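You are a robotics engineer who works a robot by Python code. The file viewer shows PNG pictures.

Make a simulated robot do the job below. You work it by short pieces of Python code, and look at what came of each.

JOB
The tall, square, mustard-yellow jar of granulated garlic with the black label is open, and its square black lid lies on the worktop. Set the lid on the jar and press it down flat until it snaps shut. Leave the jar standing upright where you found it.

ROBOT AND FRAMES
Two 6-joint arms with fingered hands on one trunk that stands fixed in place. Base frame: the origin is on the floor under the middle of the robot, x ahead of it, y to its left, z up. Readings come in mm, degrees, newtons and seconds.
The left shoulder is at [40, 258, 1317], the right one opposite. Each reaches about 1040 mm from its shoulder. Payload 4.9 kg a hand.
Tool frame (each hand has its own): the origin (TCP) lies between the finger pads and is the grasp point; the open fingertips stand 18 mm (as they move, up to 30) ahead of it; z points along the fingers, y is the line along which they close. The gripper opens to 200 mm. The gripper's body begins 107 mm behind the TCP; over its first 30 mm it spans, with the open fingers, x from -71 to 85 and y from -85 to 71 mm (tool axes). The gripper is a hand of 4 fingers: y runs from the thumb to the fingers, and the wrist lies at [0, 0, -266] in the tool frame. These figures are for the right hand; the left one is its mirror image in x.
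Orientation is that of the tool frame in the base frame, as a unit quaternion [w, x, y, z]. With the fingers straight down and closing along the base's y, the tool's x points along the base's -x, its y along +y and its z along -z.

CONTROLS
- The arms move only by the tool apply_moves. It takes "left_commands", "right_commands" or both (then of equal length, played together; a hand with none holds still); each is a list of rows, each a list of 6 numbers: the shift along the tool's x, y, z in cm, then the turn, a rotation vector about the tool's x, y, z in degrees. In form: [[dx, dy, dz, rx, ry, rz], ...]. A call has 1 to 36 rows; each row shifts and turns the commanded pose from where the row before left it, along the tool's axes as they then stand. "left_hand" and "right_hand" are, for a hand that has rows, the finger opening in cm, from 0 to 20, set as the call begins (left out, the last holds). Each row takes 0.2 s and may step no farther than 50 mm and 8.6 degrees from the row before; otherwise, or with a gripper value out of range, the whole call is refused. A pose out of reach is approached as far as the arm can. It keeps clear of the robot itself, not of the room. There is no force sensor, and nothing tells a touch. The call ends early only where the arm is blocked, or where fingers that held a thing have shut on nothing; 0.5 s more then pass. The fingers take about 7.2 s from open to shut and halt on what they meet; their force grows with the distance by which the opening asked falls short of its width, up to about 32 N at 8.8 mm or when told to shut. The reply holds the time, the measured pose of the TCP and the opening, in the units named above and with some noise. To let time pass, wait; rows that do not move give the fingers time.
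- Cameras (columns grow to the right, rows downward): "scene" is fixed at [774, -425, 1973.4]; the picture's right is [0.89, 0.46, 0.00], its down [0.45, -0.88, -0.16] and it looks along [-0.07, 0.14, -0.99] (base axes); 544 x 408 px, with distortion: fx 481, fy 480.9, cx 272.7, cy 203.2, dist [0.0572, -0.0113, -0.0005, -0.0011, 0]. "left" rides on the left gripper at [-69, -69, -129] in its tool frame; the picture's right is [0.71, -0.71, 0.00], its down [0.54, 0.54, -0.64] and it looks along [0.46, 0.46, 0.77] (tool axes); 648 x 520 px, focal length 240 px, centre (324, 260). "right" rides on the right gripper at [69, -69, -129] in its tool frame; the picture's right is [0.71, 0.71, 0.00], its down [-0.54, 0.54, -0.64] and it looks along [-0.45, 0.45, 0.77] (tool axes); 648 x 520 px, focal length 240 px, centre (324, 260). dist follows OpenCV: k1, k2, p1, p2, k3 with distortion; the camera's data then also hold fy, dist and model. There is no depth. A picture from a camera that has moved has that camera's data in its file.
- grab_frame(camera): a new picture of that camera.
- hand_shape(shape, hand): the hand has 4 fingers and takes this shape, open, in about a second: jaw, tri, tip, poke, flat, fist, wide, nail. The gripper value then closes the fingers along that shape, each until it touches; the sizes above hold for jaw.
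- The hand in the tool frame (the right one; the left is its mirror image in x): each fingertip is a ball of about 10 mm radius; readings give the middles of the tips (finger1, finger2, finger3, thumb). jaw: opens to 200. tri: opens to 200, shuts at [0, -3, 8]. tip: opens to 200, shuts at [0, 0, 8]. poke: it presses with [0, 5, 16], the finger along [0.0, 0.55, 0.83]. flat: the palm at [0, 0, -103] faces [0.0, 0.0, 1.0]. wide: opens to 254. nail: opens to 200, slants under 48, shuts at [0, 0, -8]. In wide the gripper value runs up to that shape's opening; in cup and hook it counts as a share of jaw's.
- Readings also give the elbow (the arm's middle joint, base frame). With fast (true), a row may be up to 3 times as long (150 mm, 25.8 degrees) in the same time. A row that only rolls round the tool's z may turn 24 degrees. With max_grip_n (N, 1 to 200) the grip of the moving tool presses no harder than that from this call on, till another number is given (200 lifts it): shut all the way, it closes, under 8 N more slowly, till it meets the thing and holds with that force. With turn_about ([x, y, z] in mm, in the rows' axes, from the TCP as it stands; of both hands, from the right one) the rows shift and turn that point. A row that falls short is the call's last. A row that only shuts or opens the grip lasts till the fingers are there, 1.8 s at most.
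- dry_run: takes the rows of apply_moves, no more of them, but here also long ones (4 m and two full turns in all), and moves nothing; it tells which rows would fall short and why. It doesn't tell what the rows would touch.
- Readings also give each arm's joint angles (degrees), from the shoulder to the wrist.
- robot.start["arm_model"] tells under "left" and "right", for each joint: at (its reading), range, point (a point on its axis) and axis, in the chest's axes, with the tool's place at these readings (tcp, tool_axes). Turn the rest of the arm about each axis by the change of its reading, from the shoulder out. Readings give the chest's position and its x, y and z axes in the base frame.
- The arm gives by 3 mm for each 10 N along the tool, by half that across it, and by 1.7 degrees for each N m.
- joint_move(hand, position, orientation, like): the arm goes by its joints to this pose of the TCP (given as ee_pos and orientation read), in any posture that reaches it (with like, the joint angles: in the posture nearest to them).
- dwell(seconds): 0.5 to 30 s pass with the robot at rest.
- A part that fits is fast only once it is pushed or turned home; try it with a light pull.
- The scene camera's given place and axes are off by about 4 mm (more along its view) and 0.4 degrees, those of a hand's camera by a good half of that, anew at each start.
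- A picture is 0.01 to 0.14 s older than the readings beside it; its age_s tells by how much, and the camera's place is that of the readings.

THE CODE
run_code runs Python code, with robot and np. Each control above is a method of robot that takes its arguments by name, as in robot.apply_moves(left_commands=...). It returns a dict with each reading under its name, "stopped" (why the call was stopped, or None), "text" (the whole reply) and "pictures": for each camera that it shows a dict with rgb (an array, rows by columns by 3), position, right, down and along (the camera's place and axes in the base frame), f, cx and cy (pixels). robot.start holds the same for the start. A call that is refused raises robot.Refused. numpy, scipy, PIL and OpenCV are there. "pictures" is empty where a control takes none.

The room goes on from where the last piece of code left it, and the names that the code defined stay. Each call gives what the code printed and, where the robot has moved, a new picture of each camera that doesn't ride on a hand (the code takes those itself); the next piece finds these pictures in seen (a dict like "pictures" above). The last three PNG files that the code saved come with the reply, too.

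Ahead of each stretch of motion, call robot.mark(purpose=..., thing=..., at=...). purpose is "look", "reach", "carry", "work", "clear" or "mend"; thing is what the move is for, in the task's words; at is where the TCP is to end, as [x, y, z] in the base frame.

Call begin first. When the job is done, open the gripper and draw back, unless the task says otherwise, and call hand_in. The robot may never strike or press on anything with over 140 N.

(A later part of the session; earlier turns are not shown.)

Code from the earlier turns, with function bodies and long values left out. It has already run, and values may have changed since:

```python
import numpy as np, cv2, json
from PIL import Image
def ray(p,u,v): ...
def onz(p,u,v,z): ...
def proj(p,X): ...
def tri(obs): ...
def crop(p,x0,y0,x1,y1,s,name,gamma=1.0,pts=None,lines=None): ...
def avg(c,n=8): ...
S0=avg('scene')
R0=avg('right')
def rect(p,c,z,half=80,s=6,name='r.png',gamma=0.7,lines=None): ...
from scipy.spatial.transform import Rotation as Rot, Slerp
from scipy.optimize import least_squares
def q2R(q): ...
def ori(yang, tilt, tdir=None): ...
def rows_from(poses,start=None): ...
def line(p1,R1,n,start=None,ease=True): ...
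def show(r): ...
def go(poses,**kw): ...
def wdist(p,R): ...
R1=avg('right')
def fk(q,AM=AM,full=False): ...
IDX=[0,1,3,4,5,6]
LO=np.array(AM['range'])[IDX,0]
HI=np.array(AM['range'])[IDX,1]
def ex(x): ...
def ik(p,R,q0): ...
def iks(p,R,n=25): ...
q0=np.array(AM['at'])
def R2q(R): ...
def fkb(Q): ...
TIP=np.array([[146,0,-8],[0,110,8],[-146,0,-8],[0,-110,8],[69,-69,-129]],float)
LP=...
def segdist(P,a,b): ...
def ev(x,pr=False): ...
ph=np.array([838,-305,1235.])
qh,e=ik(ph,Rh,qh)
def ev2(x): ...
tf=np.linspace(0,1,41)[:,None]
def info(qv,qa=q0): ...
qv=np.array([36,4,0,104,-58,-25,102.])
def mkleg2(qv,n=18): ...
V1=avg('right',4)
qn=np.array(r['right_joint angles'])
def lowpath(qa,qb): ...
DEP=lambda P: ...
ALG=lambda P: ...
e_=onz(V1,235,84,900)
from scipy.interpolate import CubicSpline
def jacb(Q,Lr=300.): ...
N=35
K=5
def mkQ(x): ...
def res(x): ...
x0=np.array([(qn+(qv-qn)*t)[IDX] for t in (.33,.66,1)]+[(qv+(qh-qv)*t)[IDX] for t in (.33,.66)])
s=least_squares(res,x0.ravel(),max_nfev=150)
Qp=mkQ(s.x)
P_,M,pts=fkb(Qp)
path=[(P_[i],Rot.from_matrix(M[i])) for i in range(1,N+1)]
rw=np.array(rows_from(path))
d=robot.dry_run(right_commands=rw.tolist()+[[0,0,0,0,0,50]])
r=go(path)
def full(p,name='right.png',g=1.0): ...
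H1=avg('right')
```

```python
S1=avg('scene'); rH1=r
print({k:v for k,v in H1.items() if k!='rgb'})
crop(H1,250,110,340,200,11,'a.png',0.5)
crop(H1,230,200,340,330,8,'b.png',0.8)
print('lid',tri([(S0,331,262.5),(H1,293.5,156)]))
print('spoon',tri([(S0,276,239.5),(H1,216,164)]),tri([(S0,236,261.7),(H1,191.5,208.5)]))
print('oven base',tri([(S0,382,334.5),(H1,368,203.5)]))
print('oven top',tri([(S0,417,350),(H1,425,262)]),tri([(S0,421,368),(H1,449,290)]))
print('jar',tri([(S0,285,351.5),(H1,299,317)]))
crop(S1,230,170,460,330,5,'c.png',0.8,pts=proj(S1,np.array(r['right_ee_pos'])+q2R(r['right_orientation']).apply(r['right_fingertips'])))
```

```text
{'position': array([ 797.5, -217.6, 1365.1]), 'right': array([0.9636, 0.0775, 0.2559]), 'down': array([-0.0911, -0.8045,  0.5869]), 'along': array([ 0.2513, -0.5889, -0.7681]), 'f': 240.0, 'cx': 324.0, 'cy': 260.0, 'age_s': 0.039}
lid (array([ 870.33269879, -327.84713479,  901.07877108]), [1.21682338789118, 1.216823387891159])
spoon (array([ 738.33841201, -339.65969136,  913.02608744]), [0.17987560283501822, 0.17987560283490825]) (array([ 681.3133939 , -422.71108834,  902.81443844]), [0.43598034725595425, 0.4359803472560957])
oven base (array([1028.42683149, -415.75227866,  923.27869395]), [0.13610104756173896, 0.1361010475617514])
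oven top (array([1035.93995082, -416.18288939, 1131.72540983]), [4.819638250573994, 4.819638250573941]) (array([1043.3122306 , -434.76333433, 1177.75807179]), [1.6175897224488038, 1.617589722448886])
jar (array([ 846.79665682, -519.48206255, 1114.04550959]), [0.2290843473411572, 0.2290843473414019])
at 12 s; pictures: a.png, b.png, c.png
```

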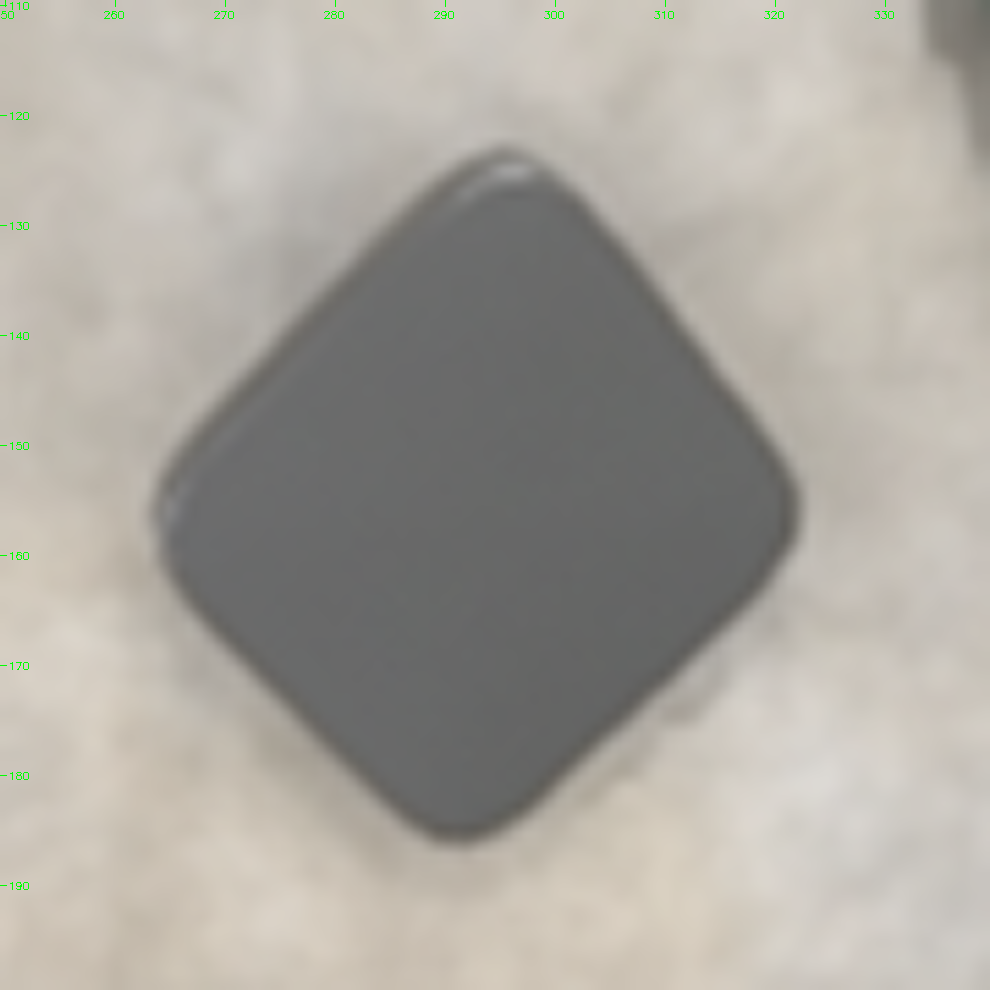

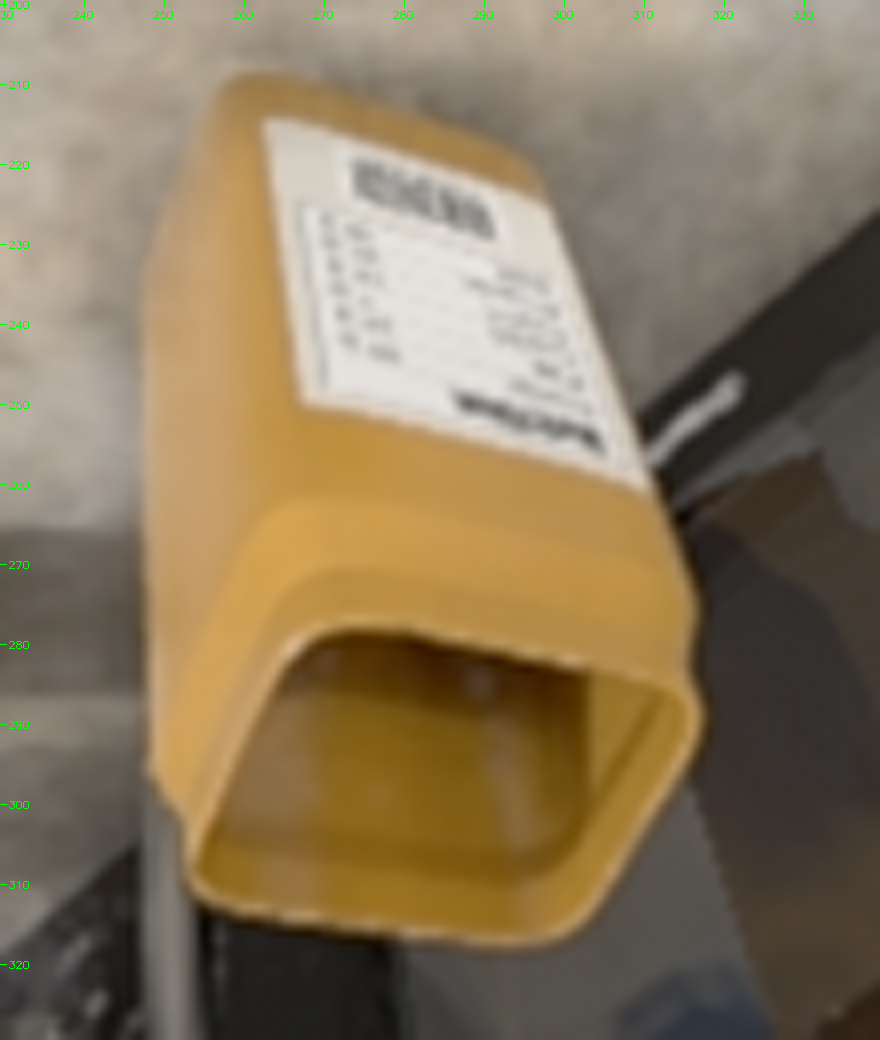

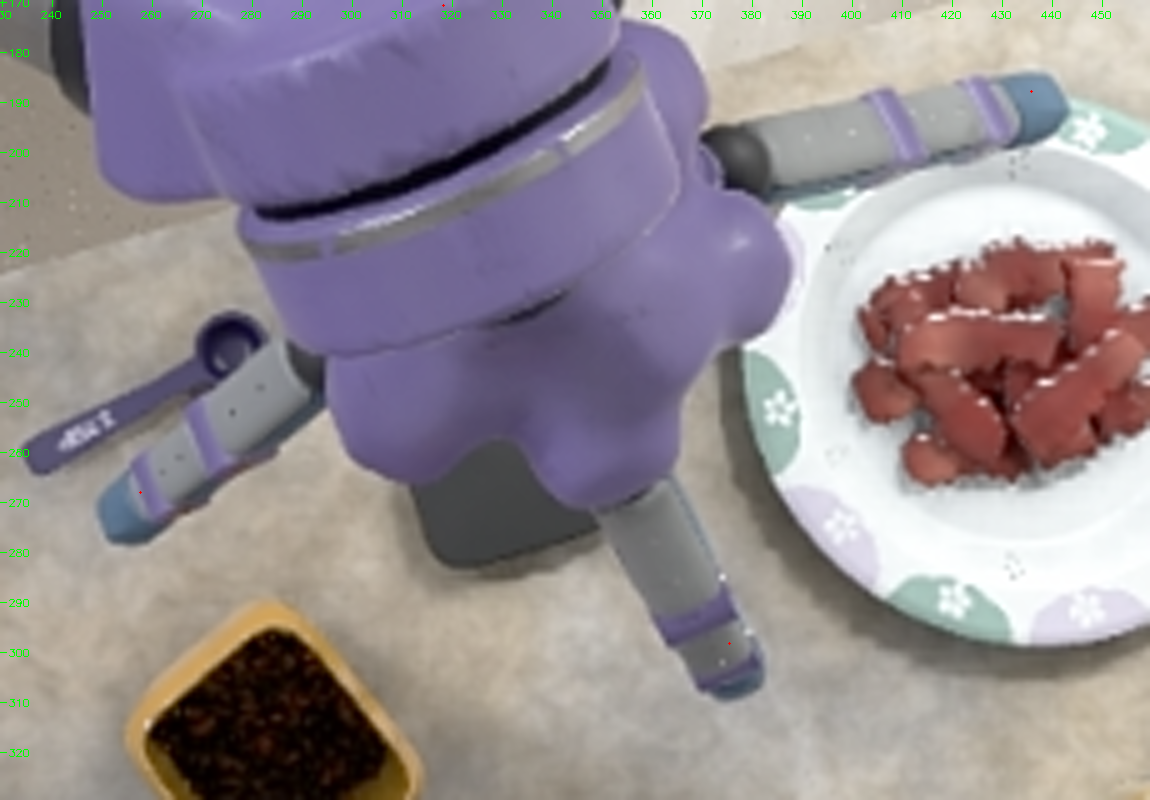

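```python
Rm_=ori(-43,9,42); pm=np.array([827,-296,1005.])
print(wdist(pm,Rm_))
pp=line(pm,Rm_,12); d=robot.dry_run(right_commands=rows_from(pp)); print(d['text'])
assert d['text'].startswith('every row')
robot.mark(purpose='reach',thing='square black lid',at=[826,-295,920])
r=go(pp); rH2=r
H2=avg('right'); S2=avg('scene'); full(H2)
```

```text
760.5274658766785
every row is in reach
right fingertips at the last pose, as now bent (base frame): [[924.0, -192.0, 1041.0], [908.0, -369.0, 999.0], [727.0, -403.0, 995.0], [748.0, -220.0, 996.0]]
stopped None
t 14.7
right_ee_pos [828.1, -296.9, 1005.8]
right_orientation [-0.022, 0.914, 0.399, 0.074]
right_gripper_width 199.3
right_fingertips [[146.6, -0.6, -13.8], [-0.5, 109.5, 8.3], [-146.4, -0.1, -12.8], [0.8, -109.8, 8.2]]
right_joint angles [70.5, 5.1, 0.0, 30.6, 46.9, -116.4, 78.2]
right_elbow [401.1, -289.1, 1225.2]
cmd [ 827. -296. 1005.] pos err [ 1.1 -0.9  0.8] rot err [-0.33 -0.1   0.14]
at 15 s; pictures: scene, right.png
```

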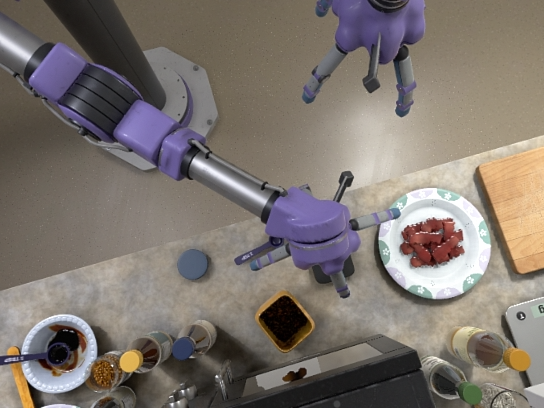

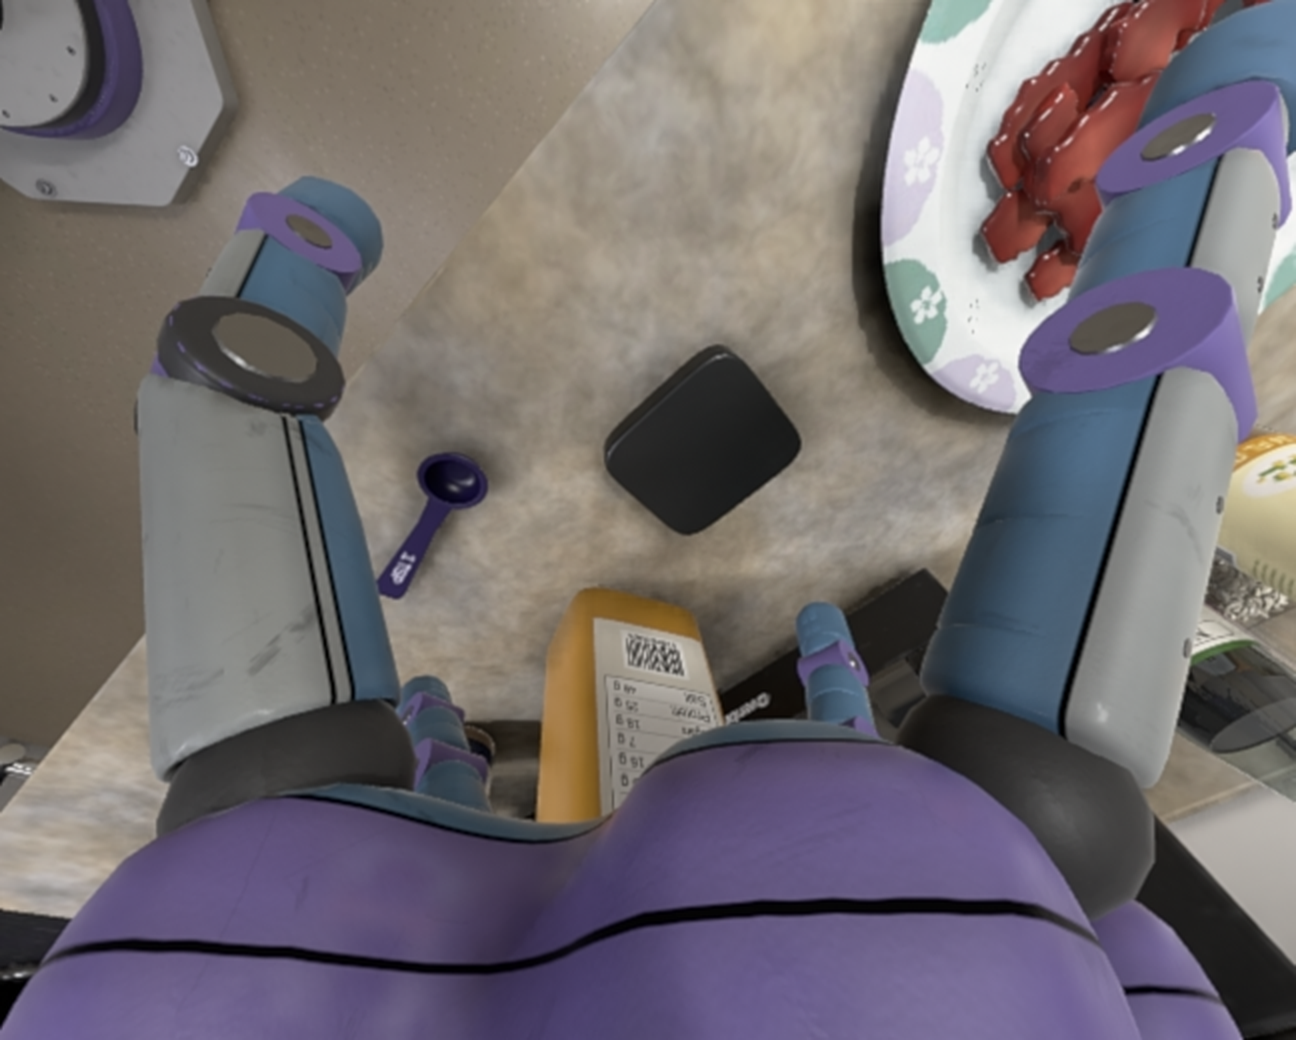

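```python
def rectg(p,x0,y1,w,h,z):
    X,Y=np.meshgrid(x0+np.arange(w),y1-np.arange(h))
    uv=proj(p,np.c_[X.ravel(),Y.ravel(),np.full(X.size,z)]).astype(np.float32).reshape(h,w,2)
    return cv2.remap(p['rgb'].astype(np.float32),uv[...,0],uv[...,1],cv2.INTER_CUBIC)
X0,Y1,W_,H_=520,-20,560,600
views={'S':S0,'R':R1,'H1':H1,'H2':H2}
RG={k:rectg(v,X0,Y1,W_,H_,900) for k,v in views.items()}
Image.fromarray(np.clip(np.vstack([np.hstack([RG['S'],RG['R']]),np.hstack([RG['H1'],RG['H2']])]),0,255).astype(np.uint8)).save('a.png')
def bp(a): g=np.log(np.clip(a.mean(2),5,255)); return cv2.GaussianBlur(g,(0,0),2.0)-cv2.GaussianBlur(g,(0,0),8)
G={k:bp(v) for k,v in RG.items()}
obs=[];hw=20;sr=12
for cy in range(40,H_-40,20):
    for cx in range(40,W_-40,20):
        P3=np.array([X0+cx,Y1-cy,900.])
        if DEP(P3)<30 or DEP(P3)>290: continue
        T=G['S'][cy-hw:cy+hw+1,cx-hw:cx+hw+1]
        if np.abs(T).max()>0.11: continue
        o={'S':proj(S0,P3)[0]}
        for k in ['R','H1','H2']:
            I=G[k][cy-hw-sr:cy+hw+sr+1,cx-hw-sr:cx+hw+sr+1]
            m=cv2.matchTemplate(I,T,cv2.TM_CCOEFF_NORMED); j,i=np.unravel_index(m.argmax(),m.shape)
            if m.max()<0.8 or min(i,j)==0 or max(i,j)==2*sr: continue
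            dx=i-sr+.5*(m[j,i-1]-m[j,i+1])/(m[j,i-1]-2*m[j,i]+m[j,i+1]); dy=j-sr+.5*(m[j-1,i]-m[j+1,i])/(m[j-1,i]-2*m[j,i]+m[j+1,i])
            o[k]=proj(views[k],P3+[dx,-dy,0])[0]
        if len(o)>1: obs.append((P3,o))
print(len(obs),{k:sum(k in o for _,o in obs) for k in views})
def adj(p,e):
    B=np.c_[p['right'],p['down'],p['along']]; U,_,Vt=np.linalg.svd(B); B=U@Vt
    B2=B@Rot.from_rotvec(np.radians(e[3:6])).as_matrix()
    q=dict(p); q['position']=p['position']+B@e[:3]; q['right'],q['down'],q['along']=B2.T; return q
def onzb(p,uv,z):
    K_=np.array([[p['f'],0,p['cx']],[0,p.get('fy',p['f']),p['cy']],[0,0,1]],float)
    xy=cv2.undistortPoints(np.array(uv,float).reshape(-1,1,2),K_,np.array(p.get('dist',np.zeros(5)),float))[:,0]
    d=p['along']+xy[:,:1]*p['right']+xy[:,1:]*p['down']; return p['position']+d*((z-p['position'][2])/d[:,2:])
PAIR={k:(np.array([o['S'] for _,o in obs if k in o]),np.array([o[k] for _,o in obs if k in o])) for k in ['R','H1','H2']}
def cams(x):
    C={'S':adj(S0,x[1:7])}
    for i,k in enumerate(['R','H1','H2']): C[k]=adj(views[k],x[7:13]+x[13+6*i:19+6*i])
    return C
SIG=np.r_[[4,4,6,.4,.4,.4],[2,2,2.5,.25,.25,.25],np.tile([.4,.4,.4,.08,.08,.08],3)]
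def rs(x):
    C=cams(x);out=[x[1:]/SIG]
    for k,(a,b_) in PAIR.items(): out.append(((onzb(C['S'],a,x[0])-onzb(C[k],b_,x[0]))[:,:2]/(1.0 if k=='R' else 0.6)).ravel())
    return np.concatenate(out)
s=least_squares(rs,np.r_[900,np.zeros(30)],loss='soft_l1'); xc=s.x
print(xc.round(2)); print(np.sqrt(np.diag(np.linalg.inv(s.jac.T@s.jac)))[:13].round(2)); print(np.median(np.abs(s.fun[30:])))
crop(H2,295,165,410,275,9,'b.png',0.45)
crop(H2,100,70,460,380,3,'c.png',0.8,lines=[ (lambda c:proj(H2,c)[0]+240*10/((c-H2['position'])@H2['along'])*np.c_[np.cos(np.linspace(0,6.28,30)),np.sin(np.linspace(0,6.28,30))])(np.array(r['right_ee_pos'])+q2R(r['right_orientation']).apply(t)) for t in r['right_fingertips']])
```

```text
85 {'S': 85, 'R': 52, 'H1': 72, 'H2': 55}
[ 9.1172e+02 -1.1600e+00 -1.1300e+00  3.1800e+00  1.4000e-01  2.4000e-01
  6.0000e-02 -7.2000e-01  4.1000e-01 -1.4800e+00 -7.0000e-02  1.0000e-02
  1.0000e-01 -2.0000e-02  5.0000e-02 -4.0000e-02 -2.0000e-02  0.0000e+00
 -3.0000e-02 -1.7000e-01 -8.0000e-02 -7.0000e-02  2.0000e-02  1.0000e-02
 -0.0000e+00  1.7000e-01  5.0000e-02  7.0000e-02 -1.0000e-02 -1.0000e-02
  4.0000e-02]
[2.53 3.32 2.98 3.04 0.16 0.18 0.19 1.29 1.52 2.1  0.09 0.12 0.16]
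0.17029384105573325
at 15 s; pictures: a.png, b.png, c.png
```

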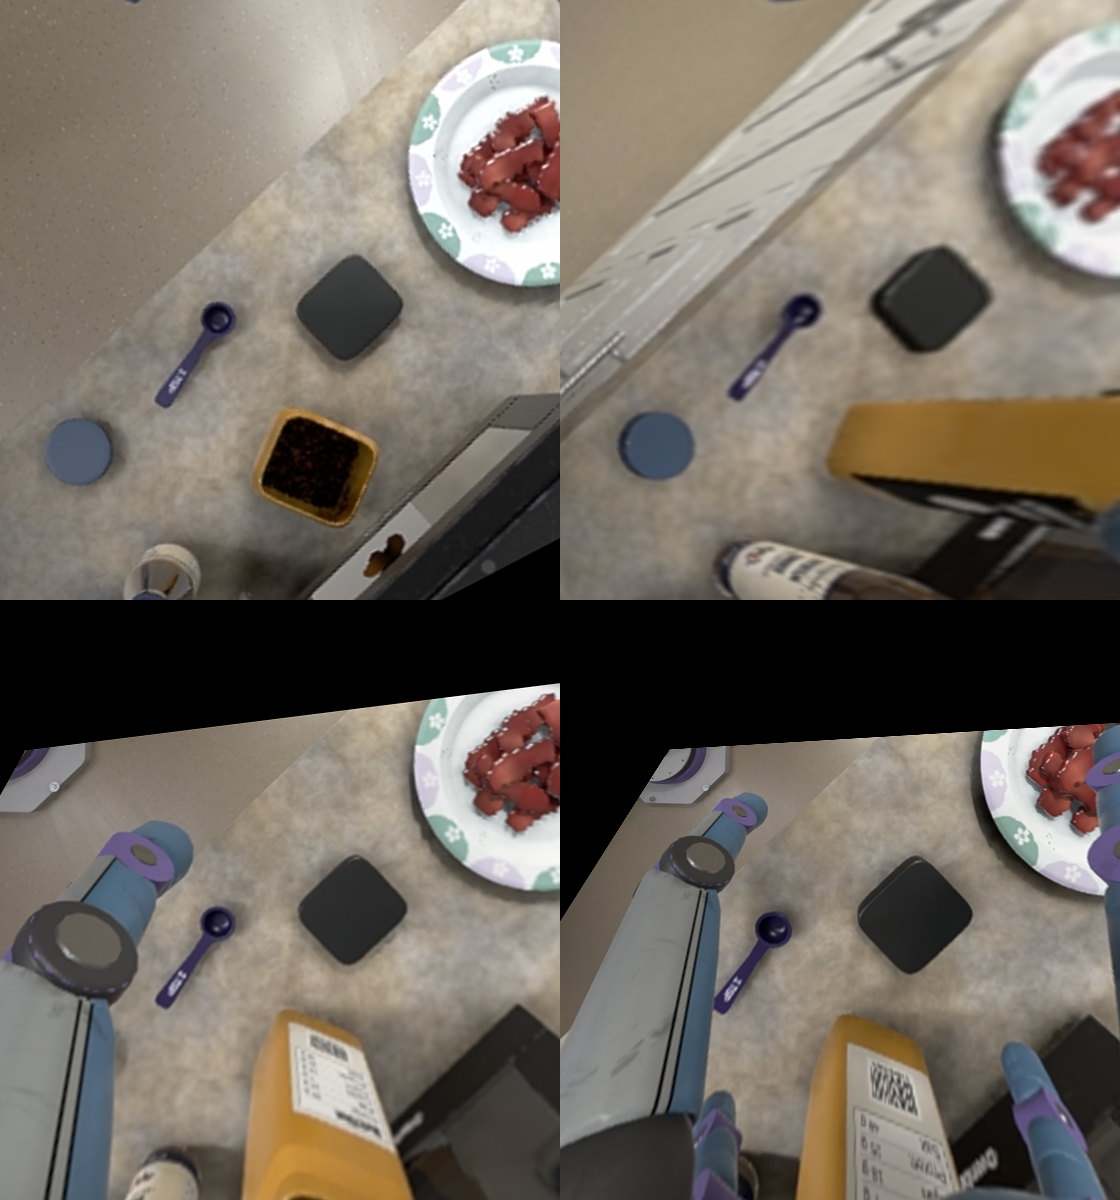

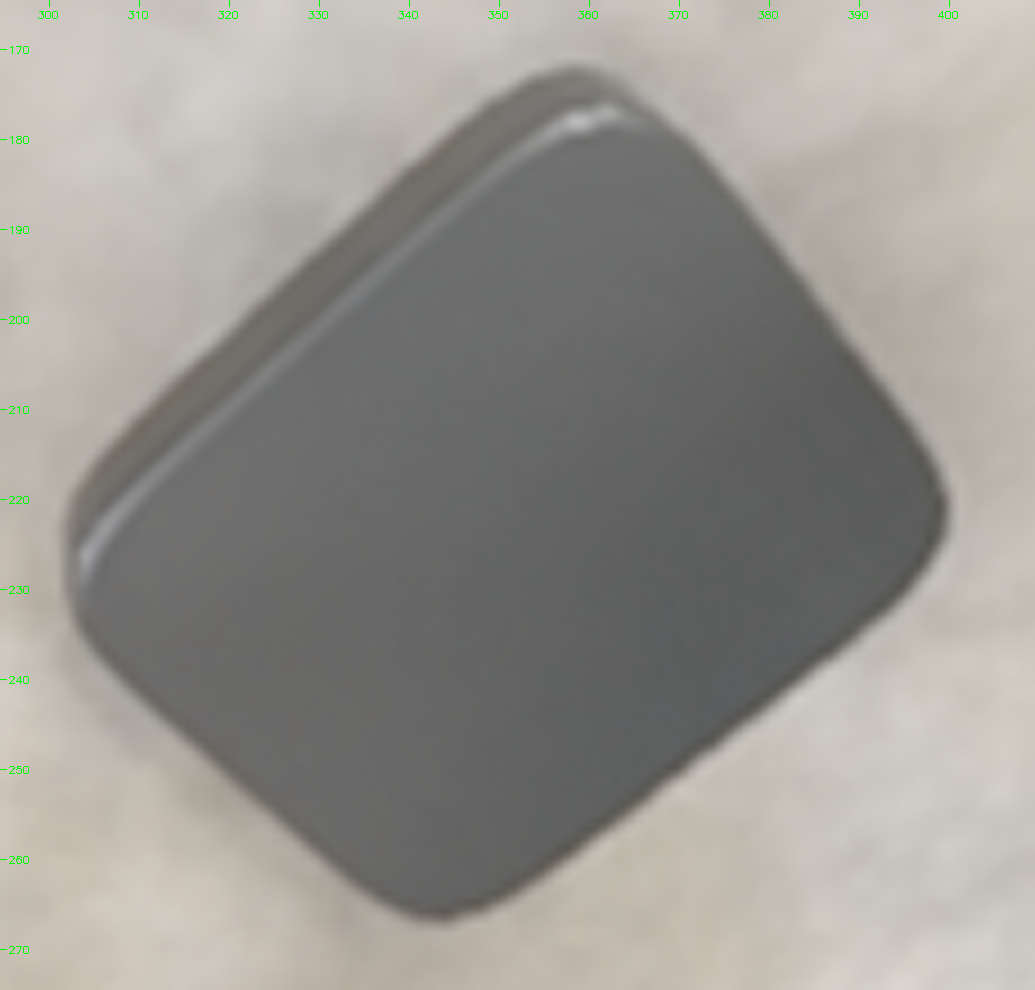

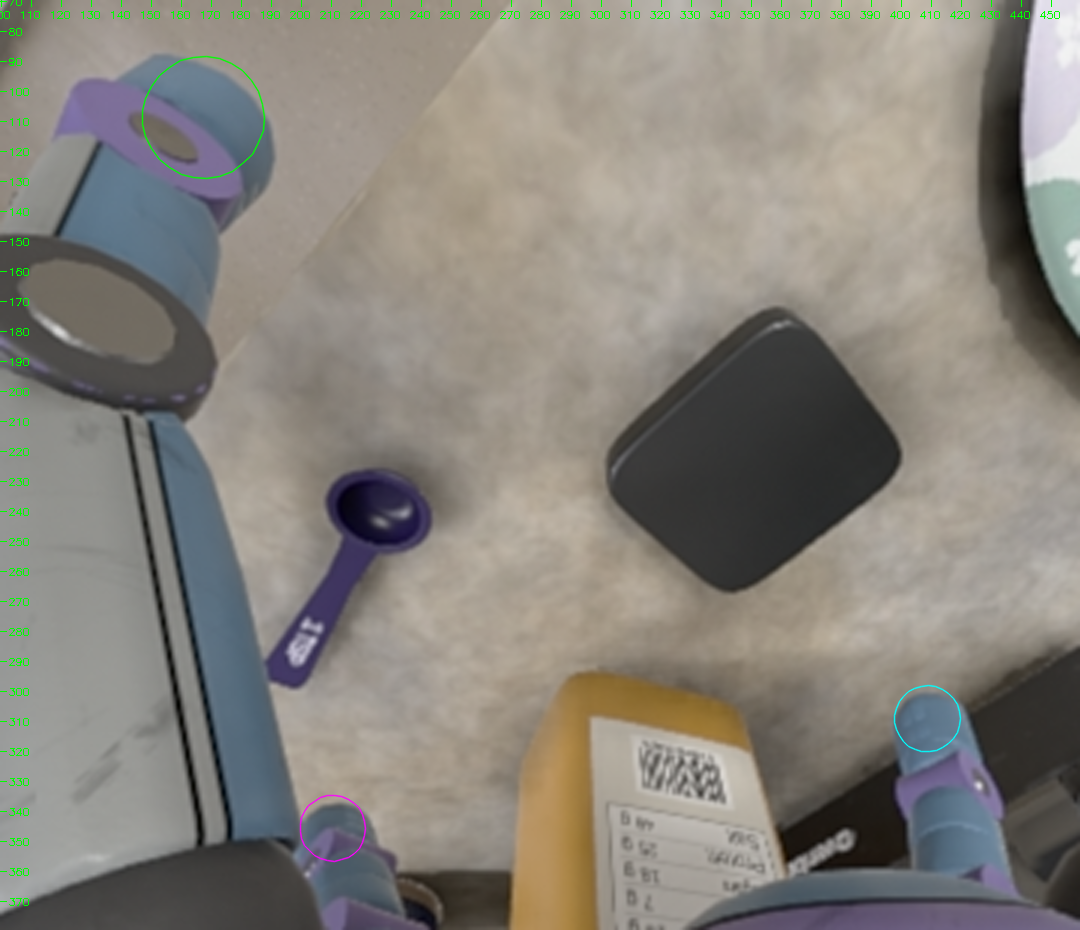

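```python
from scipy.ndimage import map_coordinates, gaussian_filter1d
from scipy.spatial import ConvexHull
C=cams(xc); ZT=xc[0]
def rr(cx,cy,ang,a,b,rad,z,n=10):
    out=[]
    for k,(sx,sy) in enumerate([(1,1),(-1,1),(-1,-1),(1,-1)]):
        t=np.radians(np.linspace(0,90,n)+90*k); out.append(np.c_[sx*(a/2-rad)+rad*np.cos(t),sy*(b/2-rad)+rad*np.sin(t)])
    P2=np.vstack(out); c,s_=np.cos(np.radians(ang)),np.sin(np.radians(ang))
    return np.c_[cx+c*P2[:,0]-s_*P2[:,1],cy+s_*P2[:,0]+c*P2[:,1],np.full(len(P2),z)]
def hull(uv): return uv[ConvexHull(uv).vertices]
def resamp(poly,n):
    p_=np.r_[poly,poly[:1]];L=np.r_[0,np.cumsum(np.linalg.norm(np.diff(p_,axis=0),axis=1))];t=np.linspace(0,L[-1],n,endpoint=False)
    q_=np.c_[np.interp(t,L,p_[:,0]),np.interp(t,L,p_[:,1])];d=np.roll(q_,-1,0)-np.roll(q_,1,0);nn=np.c_[d[:,1],-d[:,0]];nn/=np.linalg.norm(nn,axis=1)[:,None]
    if ((q_-q_.mean(0))*nn).sum()<0: nn=-nn
    return q_,nn
def edges(img,poly,n=80,w=3,sign=1,ridge=False):
    q_,nn=resamp(poly,n);s_=np.arange(-w,w+.01,.1);out=[];st=[]
    for a,b_ in zip(q_,nn):
        pr=map_coordinates(img,[(a[1]+s_*b_[1]),(a[0]+s_*b_[0])],order=1)
        g=gaussian_filter1d(pr,5,mode='nearest') if ridge else sign*gaussian_filter1d(pr,6,order=1,mode='nearest')
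        i=g.argmax(); out.append(a+s_[i]*b_); st.append(g[i] if 1<i<len(s_)-2 else -1)
    return np.array(out),np.array(st)
def sdist(pts,poly):
    eq=ConvexHull(poly).equations; return (pts@eq[:,:2].T+eq[:,2]).max(1)
def lidsil(p,x): return hull(proj(p,np.r_[rr(*x[:6],ZT),rr(*x[:6],ZT+x[6]-1.5),rr(*x[:3],x[3]-3,x[4]-3,x[5]-1.5,ZT+x[6])]))
xl=np.array([868,-328,43,89,79,14,12.])
for w in [5,3,2]:
    E={k:edges(C[k]['rgb'].mean(2),lidsil(C[k],xl),80,w) for k in C}
    s=least_squares(lambda x:np.concatenate([sdist(E[k][0][E[k][1]>0],lidsil(C[k],x)) for k in C]),xl,loss='soft_l1',f_scale=.3); xl=s.x
print('lid',xl.round(2),np.abs(s.fun).mean())
# side height from H2 alone: highlight on the top edge against the silhouette's foot
for hh in [9,11,13,15]:
    a=onz(C['H2'],330,200.8,ZT+hh); b_=onz(C['H2'],327.3,193.2,ZT); print(hh,DEP(a)-DEP(b_))
xj=np.array([825,-476,-22,82,72,12,1120.])
for w in [4,2.5,1.5]:
    E2={k:edges(C[k]['rgb'][...,0]-0.3*C[k]['rgb'][...,2],proj(C[k],rr(*xj)),80,w,ridge=True) for k in ['S','H1']}
    s=least_squares(lambda x:np.concatenate([sdist(E2[k][0][E2[k][1]>0],proj(C[k],rr(*x))) for k in E2]),xj,loss='soft_l1',f_scale=.3); xj=s.x
print('jar rim',xj.round(2),np.abs(s.fun).mean())
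crop(C['H2'],295,165,410,275,9,'a.png',0.45,lines=[proj(C['H2'],rr(*xl[:6],ZT)),proj(C['H2'],rr(*xl[:6],ZT+xl[6]))])
crop(C['H1'],230,180,480,420,5,'b.png',0.5,lines=[proj(C['H1'],rr(*xj))])
crop(C['S'],230,280,440,408,6,'c.png',0.5,lines=[proj(C['S'],rr(*xj))])
```

```text
lid [ 867.78 -324.49   43.39   86.62   77.65   16.19   14.73] 0.18608538751478637
9 4.412666270528973
11 3.638066100602373
13 2.8634659306757158
15 2.0888657607491155
jar rim [ 823.53 -470.6   -23.13   81.54   72.79   16.64 1114.92] 0.2455553034640962
at 15 s; pictures: a.png, b.png, c.png
```

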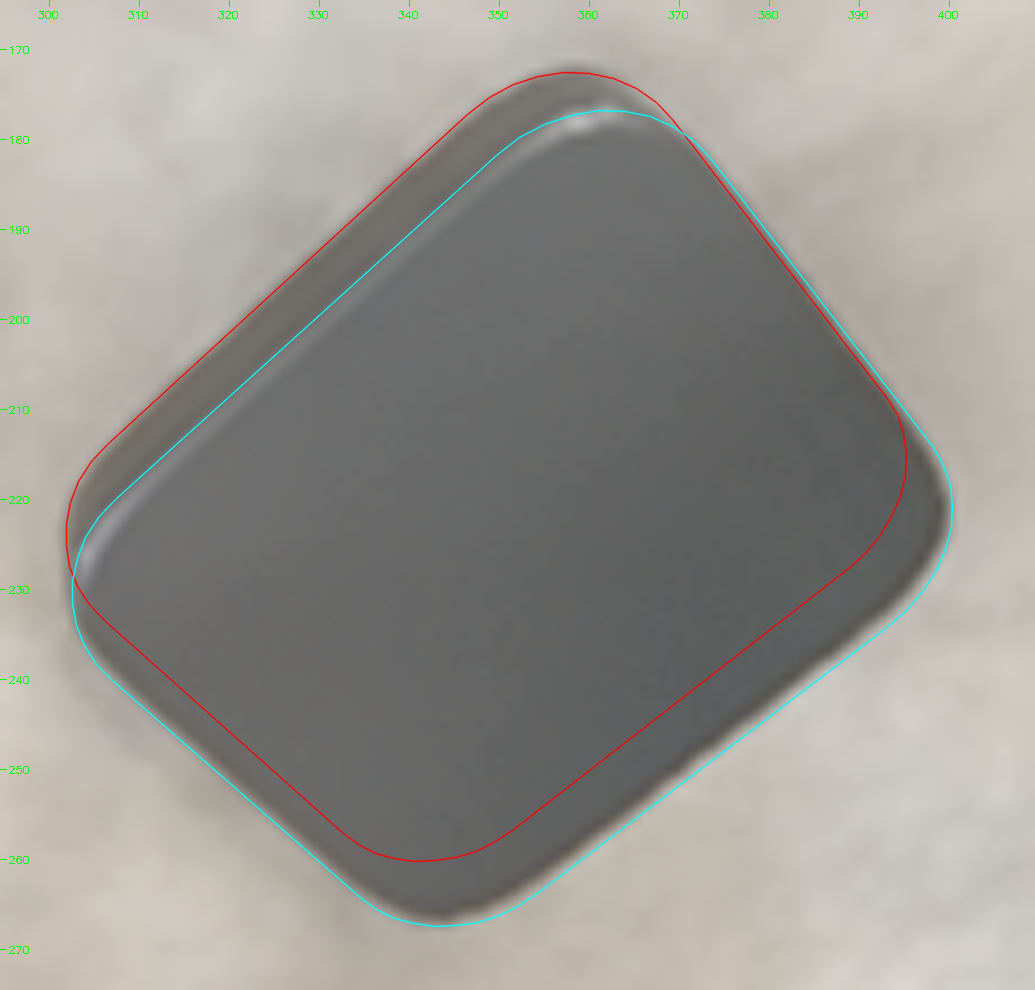

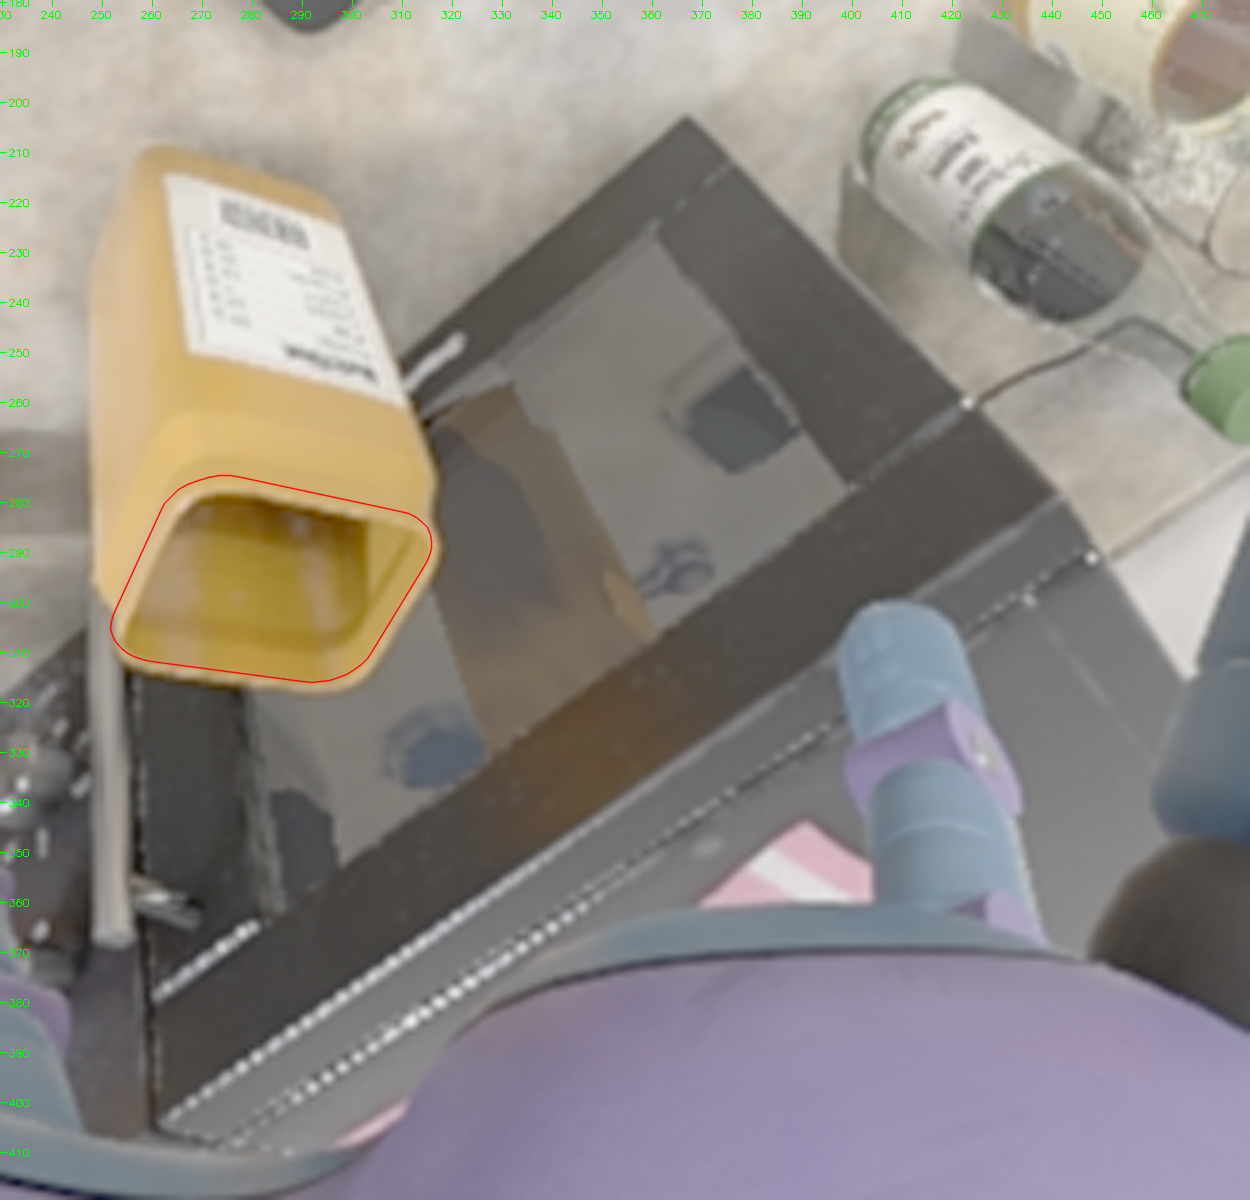

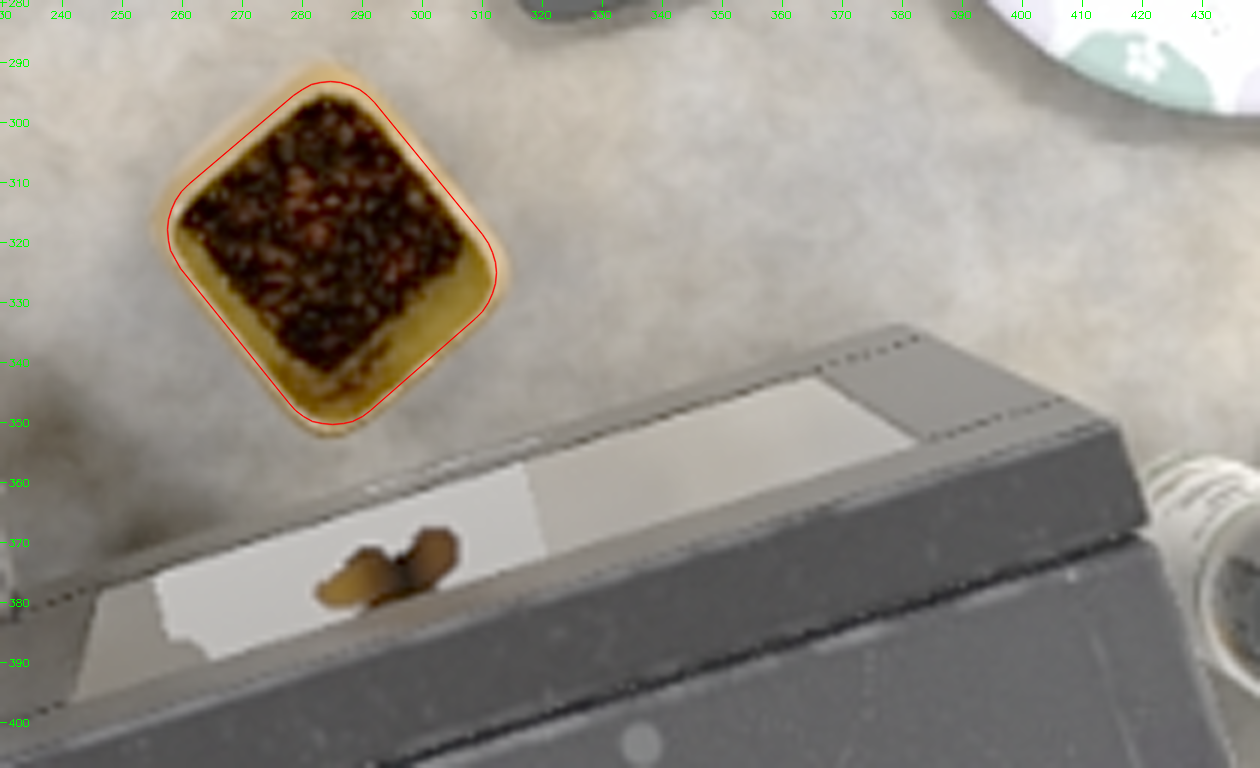

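```python
for a,b_ in [((416,350),(441,279)),((380.5,333.5),(367,203)),((407.5,346),(423.5,260)),((421,368),(449,291)),((336.5,403.5),(371,348.5)),((217,352),(252,368))]:
    X,e=tri([(C['S'],*a),(C['H1'],*b_)]); print(X.round(1),np.round(e,1),DEP(X).round(1))
for u,v in [(416,350),(340,372.3),(260,397)]:
    X=onz(C['S'],u,v,1180); print(X.round(1),DEP(X).round(1))
def jarfit(cs,xj,t=1.6):
    def cont(p,x,off): return proj(p,rr(x[0],x[1],x[2],x[3]-2*off,x[4]-2*off,x[5]-off,x[6]))
    for w in [3,2,1.5]:
        data=[]
        for p in cs:
            img=p['rgb'][...,0]-0.6*p['rgb'][...,2]
            for off,sg,im in [(0,-1,img),(t,1,p['rgb'][...,1])]:
                e_,st=edges(im,cont(p,xj,off),100,w,sg)
                W=onzb(p,e_,xj[6])[:,:2]; eq=ConvexHull(rr(*xj)[:,:2]).equations; nn=eq[(W@eq[:,:2].T+eq[:,2]).argmax(1),:2]
                d=W-p['position'][:2]; facing=(nn*d).sum(1)/(p['position'][2]-xj[6])
                keep=(st>0.5)&((facing>0.07) if off==0 else (facing<0.02))
                if 'mask' in p: keep&=p['mask'](e_)
                data.append((p,off,e_[keep]))
        s=least_squares(lambda x:np.concatenate([sdist(e_,cont(p,x,off)) for p,off,e_ in data]),xj,loss='soft_l1',f_scale=.3); xj=s.x
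    return xj,data,np.abs(s.fun).mean()
xj,data,e=jarfit([C['S'],C['H1']],np.array([824.5,-472,-23,83,73,14,1117.])); print(xj.round(2),e,DEP(xj[:2]))
crop(C['H1'],240,255,330,330,11,'b.png',0.8,lines=[proj(C['H1'],rr(*xj))],pts=np.r_[data[2][2],data[3][2]])
crop(C['S'],245,280,325,360,11,'c.png',0.8,lines=[proj(C['S'],rr(*xj))],pts=np.r_[data[0][2],data[1][2]])
Rr=adj(R0,xc[7:13]+xc[13:19]); crop(Rr,195,330,275,390,11,'a.png',0.8,lines=[proj(Rr,rr(*xj))])
```

```text
[1022.8 -411.5 1177.8] [0.8 0.8] 308.5
[1022.4 -411.2  931.1] [0.7 0.7] 308.0
[1021.8 -410.8 1136.8] [0.4 0.4] 307.2
[1039.8 -431.9 1182.9] [0.1 0.1] 335.0
[ 946.3 -539.6 1180.8] [0.2 0.2] 349.4
[ 756.6 -561.2 1160.9] [11.6 11.6] 235.3
[1022.8 -411.  1180. ] 308.1
[ 931.3 -496.2 1180. ] 307.5
[ 836.7 -585.5 1180. ] 307.9
[ 824.56 -472.37  -22.95   81.09   72.94   16.57 1117.99] 0.1522158628334265 217.05264219683116
at 15 s; pictures: b.png, c.png, a.png
```

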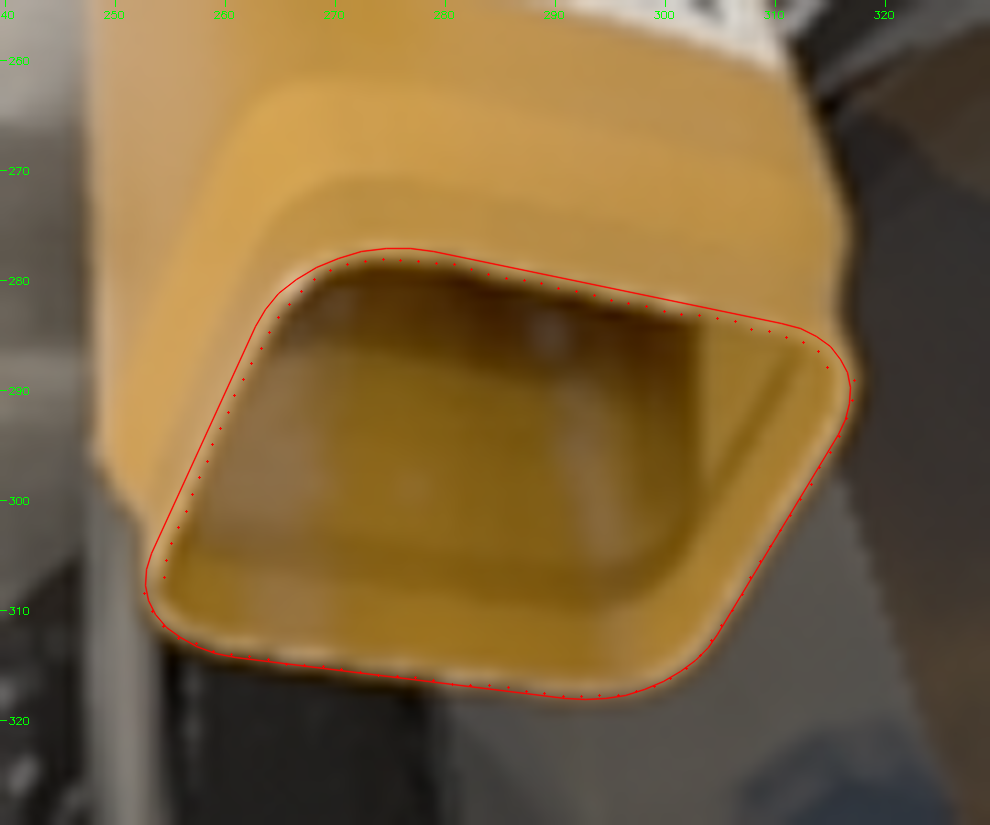

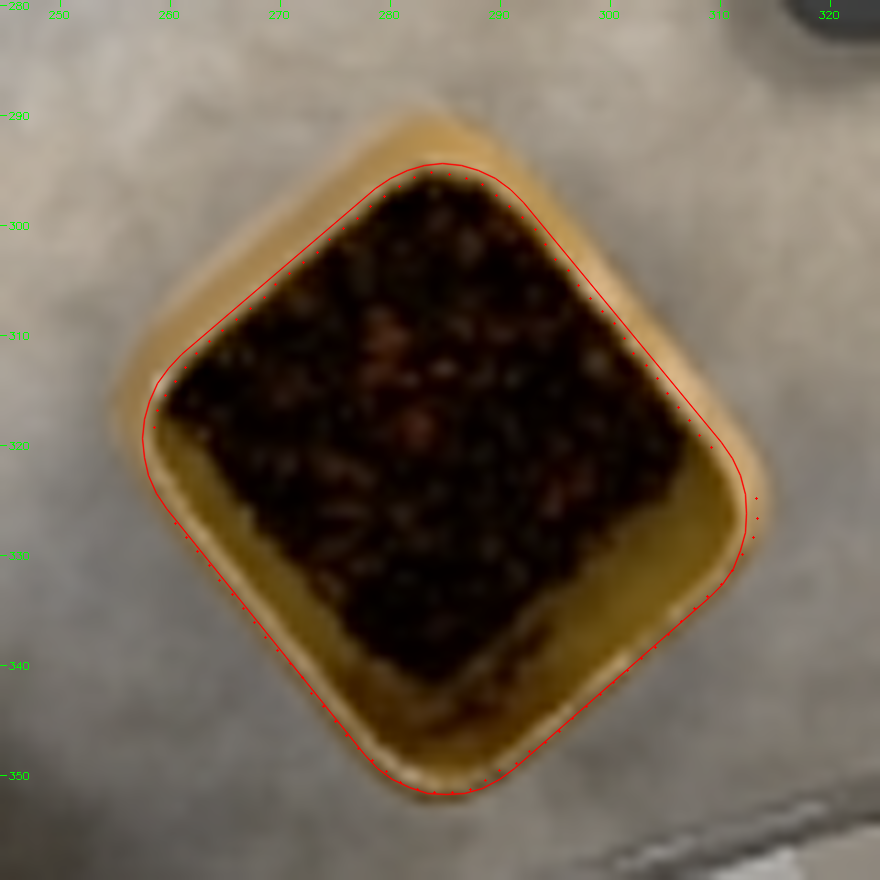

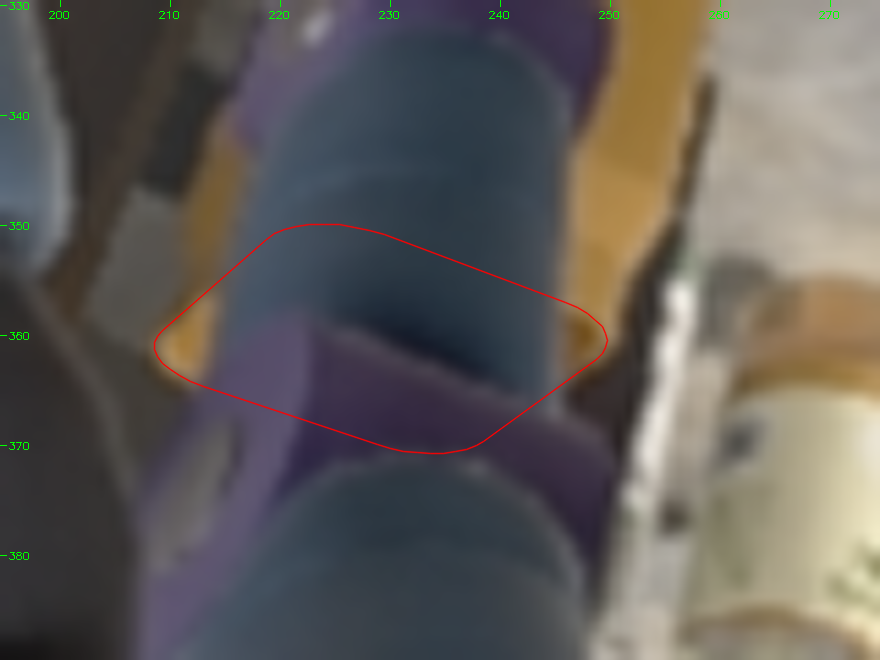

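```python
L0=np.r_[xl[:2],0]; la=xl[2]
dirv=lambda a:np.array([np.cos(np.radians(a)),np.sin(np.radians(a)),0])
nL=dirv(la-90); uL=dirv(la)
def by_tip(tipw,tipt,R): return np.array(tipw)-R.apply(tipt)
R=ori(-37,9); p=by_tip(L0+55*nL+[0,0,ZT+38],[0,102.5,11],R); print(p,wdist(p,R))
pp=line(p,R,6); d=robot.dry_run(right_commands=rows_from(pp)); print(d['text'])
assert d['text'].startswith('every row')
robot.mark(purpose='reach',thing='square black lid',at=[float(p[0]),float(p[1]),936])
r=go(pp,right_hand=18.5); rH3=r
def tipsw(r): return np.array(r['right_ee_pos'])+q2R(r['right_orientation']).apply(r['right_fingertips'])
print(tipsw(r).round(1))
H3=avg('right'); S3=avg('scene'); full(H3)
print('spoon',onz(C['H2'],226,240,ZT+13),onz(C['H2'],195,297,ZT+4))
```

```text
[ 824.74040673 -301.40283114  960.58830037] 815.2465229488766
right hand would fall short: row 3, 4, 5, 6 (row 3: the arm is stretched; short by 9.0 mm and 3.0 degrees; no clear posture reaches the last pose from here; it does with the tool turned by [4.0, -29.0, 3.0] degrees about the base axes)
right fingertips at the last pose, as now bent (base frame): [[913.0, -185.0, 950.0], [911.0, -368.0, 953.0], [739.0, -415.0, 996.0], [736.0, -236.0, 953.0]]
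Traceback (most recent call last):
  File "code24", line 8, in <module>
    assert d['text'].startswith('every row')
           ~~~~~~~~~~~~~~~~~~~~^^^^^^^^^^^^^
AssertionError
at 15 s; pictures: scene
```

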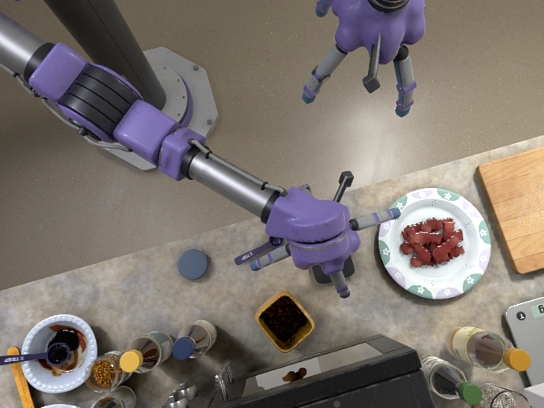

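```python
O=lambda ya,ti:ori(ya,ti,ya+90)
R=O(-37,9); p=by_tip(L0+55*nL+[0,0,ZT+38],[0,102.5,11],R); print(p,wdist(p,R))
pp=line(p,R,6); d=robot.dry_run(right_commands=rows_from(pp)); print(d['text'])
assert d['text'].startswith('every row')
robot.mark(purpose='reach',thing='square black lid',at=[float(p[0]),float(p[1]),936])
r=go(pp,right_hand=18.5); rH3=r
def tipsw(r): return np.array(r['right_ee_pos'])+q2R(r['right_orientation']).apply(r['right_fingertips'])
print(tipsw(r).round(1))
H3=avg('right'); S3=avg('scene'); full(H3)
print('spoon',onz(C['H2'],226,240,ZT+13),onz(C['H2'],195,297,ZT+4))
```

```text
[ 822.66922529 -304.15138175  960.58830037] 767.5033646538346
every row is in reach
right fingertips at the last pose, as now bent (base frame): [[908.0, -190.0, 996.0], [911.0, -369.0, 953.0], [735.0, -421.0, 951.0], [736.0, -237.0, 953.0]]
stopped None
t 16.4
right_ee_pos [824.2, -303.9, 960.7]
right_orientation [-0.034, 0.893, 0.443, 0.07]
right_gripper_width 182.9
right_fingertips [[143.8, -0.2, -11.1], [0.7, 102.2, 7.8], [-142.6, 0.2, -11.0], [0.2, -102.7, 8.3]]
right_joint angles [70.6, 6.0, 0.0, 23.9, 44.7, -109.1, 67.0]
right_elbow [398.8, -298.4, 1221.9]
cmd [ 822.7 -304.2  960.6] pos err [1.5 0.3 0.1] rot err [-0.1  -0.02 -0.24]
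[[ 908.9 -192.   994. ]
 [ 906.7 -364.2  953.2]
 [ 738.1 -417.5  949.4]
 [ 743.3 -240.6  952.4]]
spoon [ 739.61807403 -335.30456688  924.72372863] [ 686.2823738  -416.70563471  915.72372863]
at 16 s; pictures: scene, right.png
```

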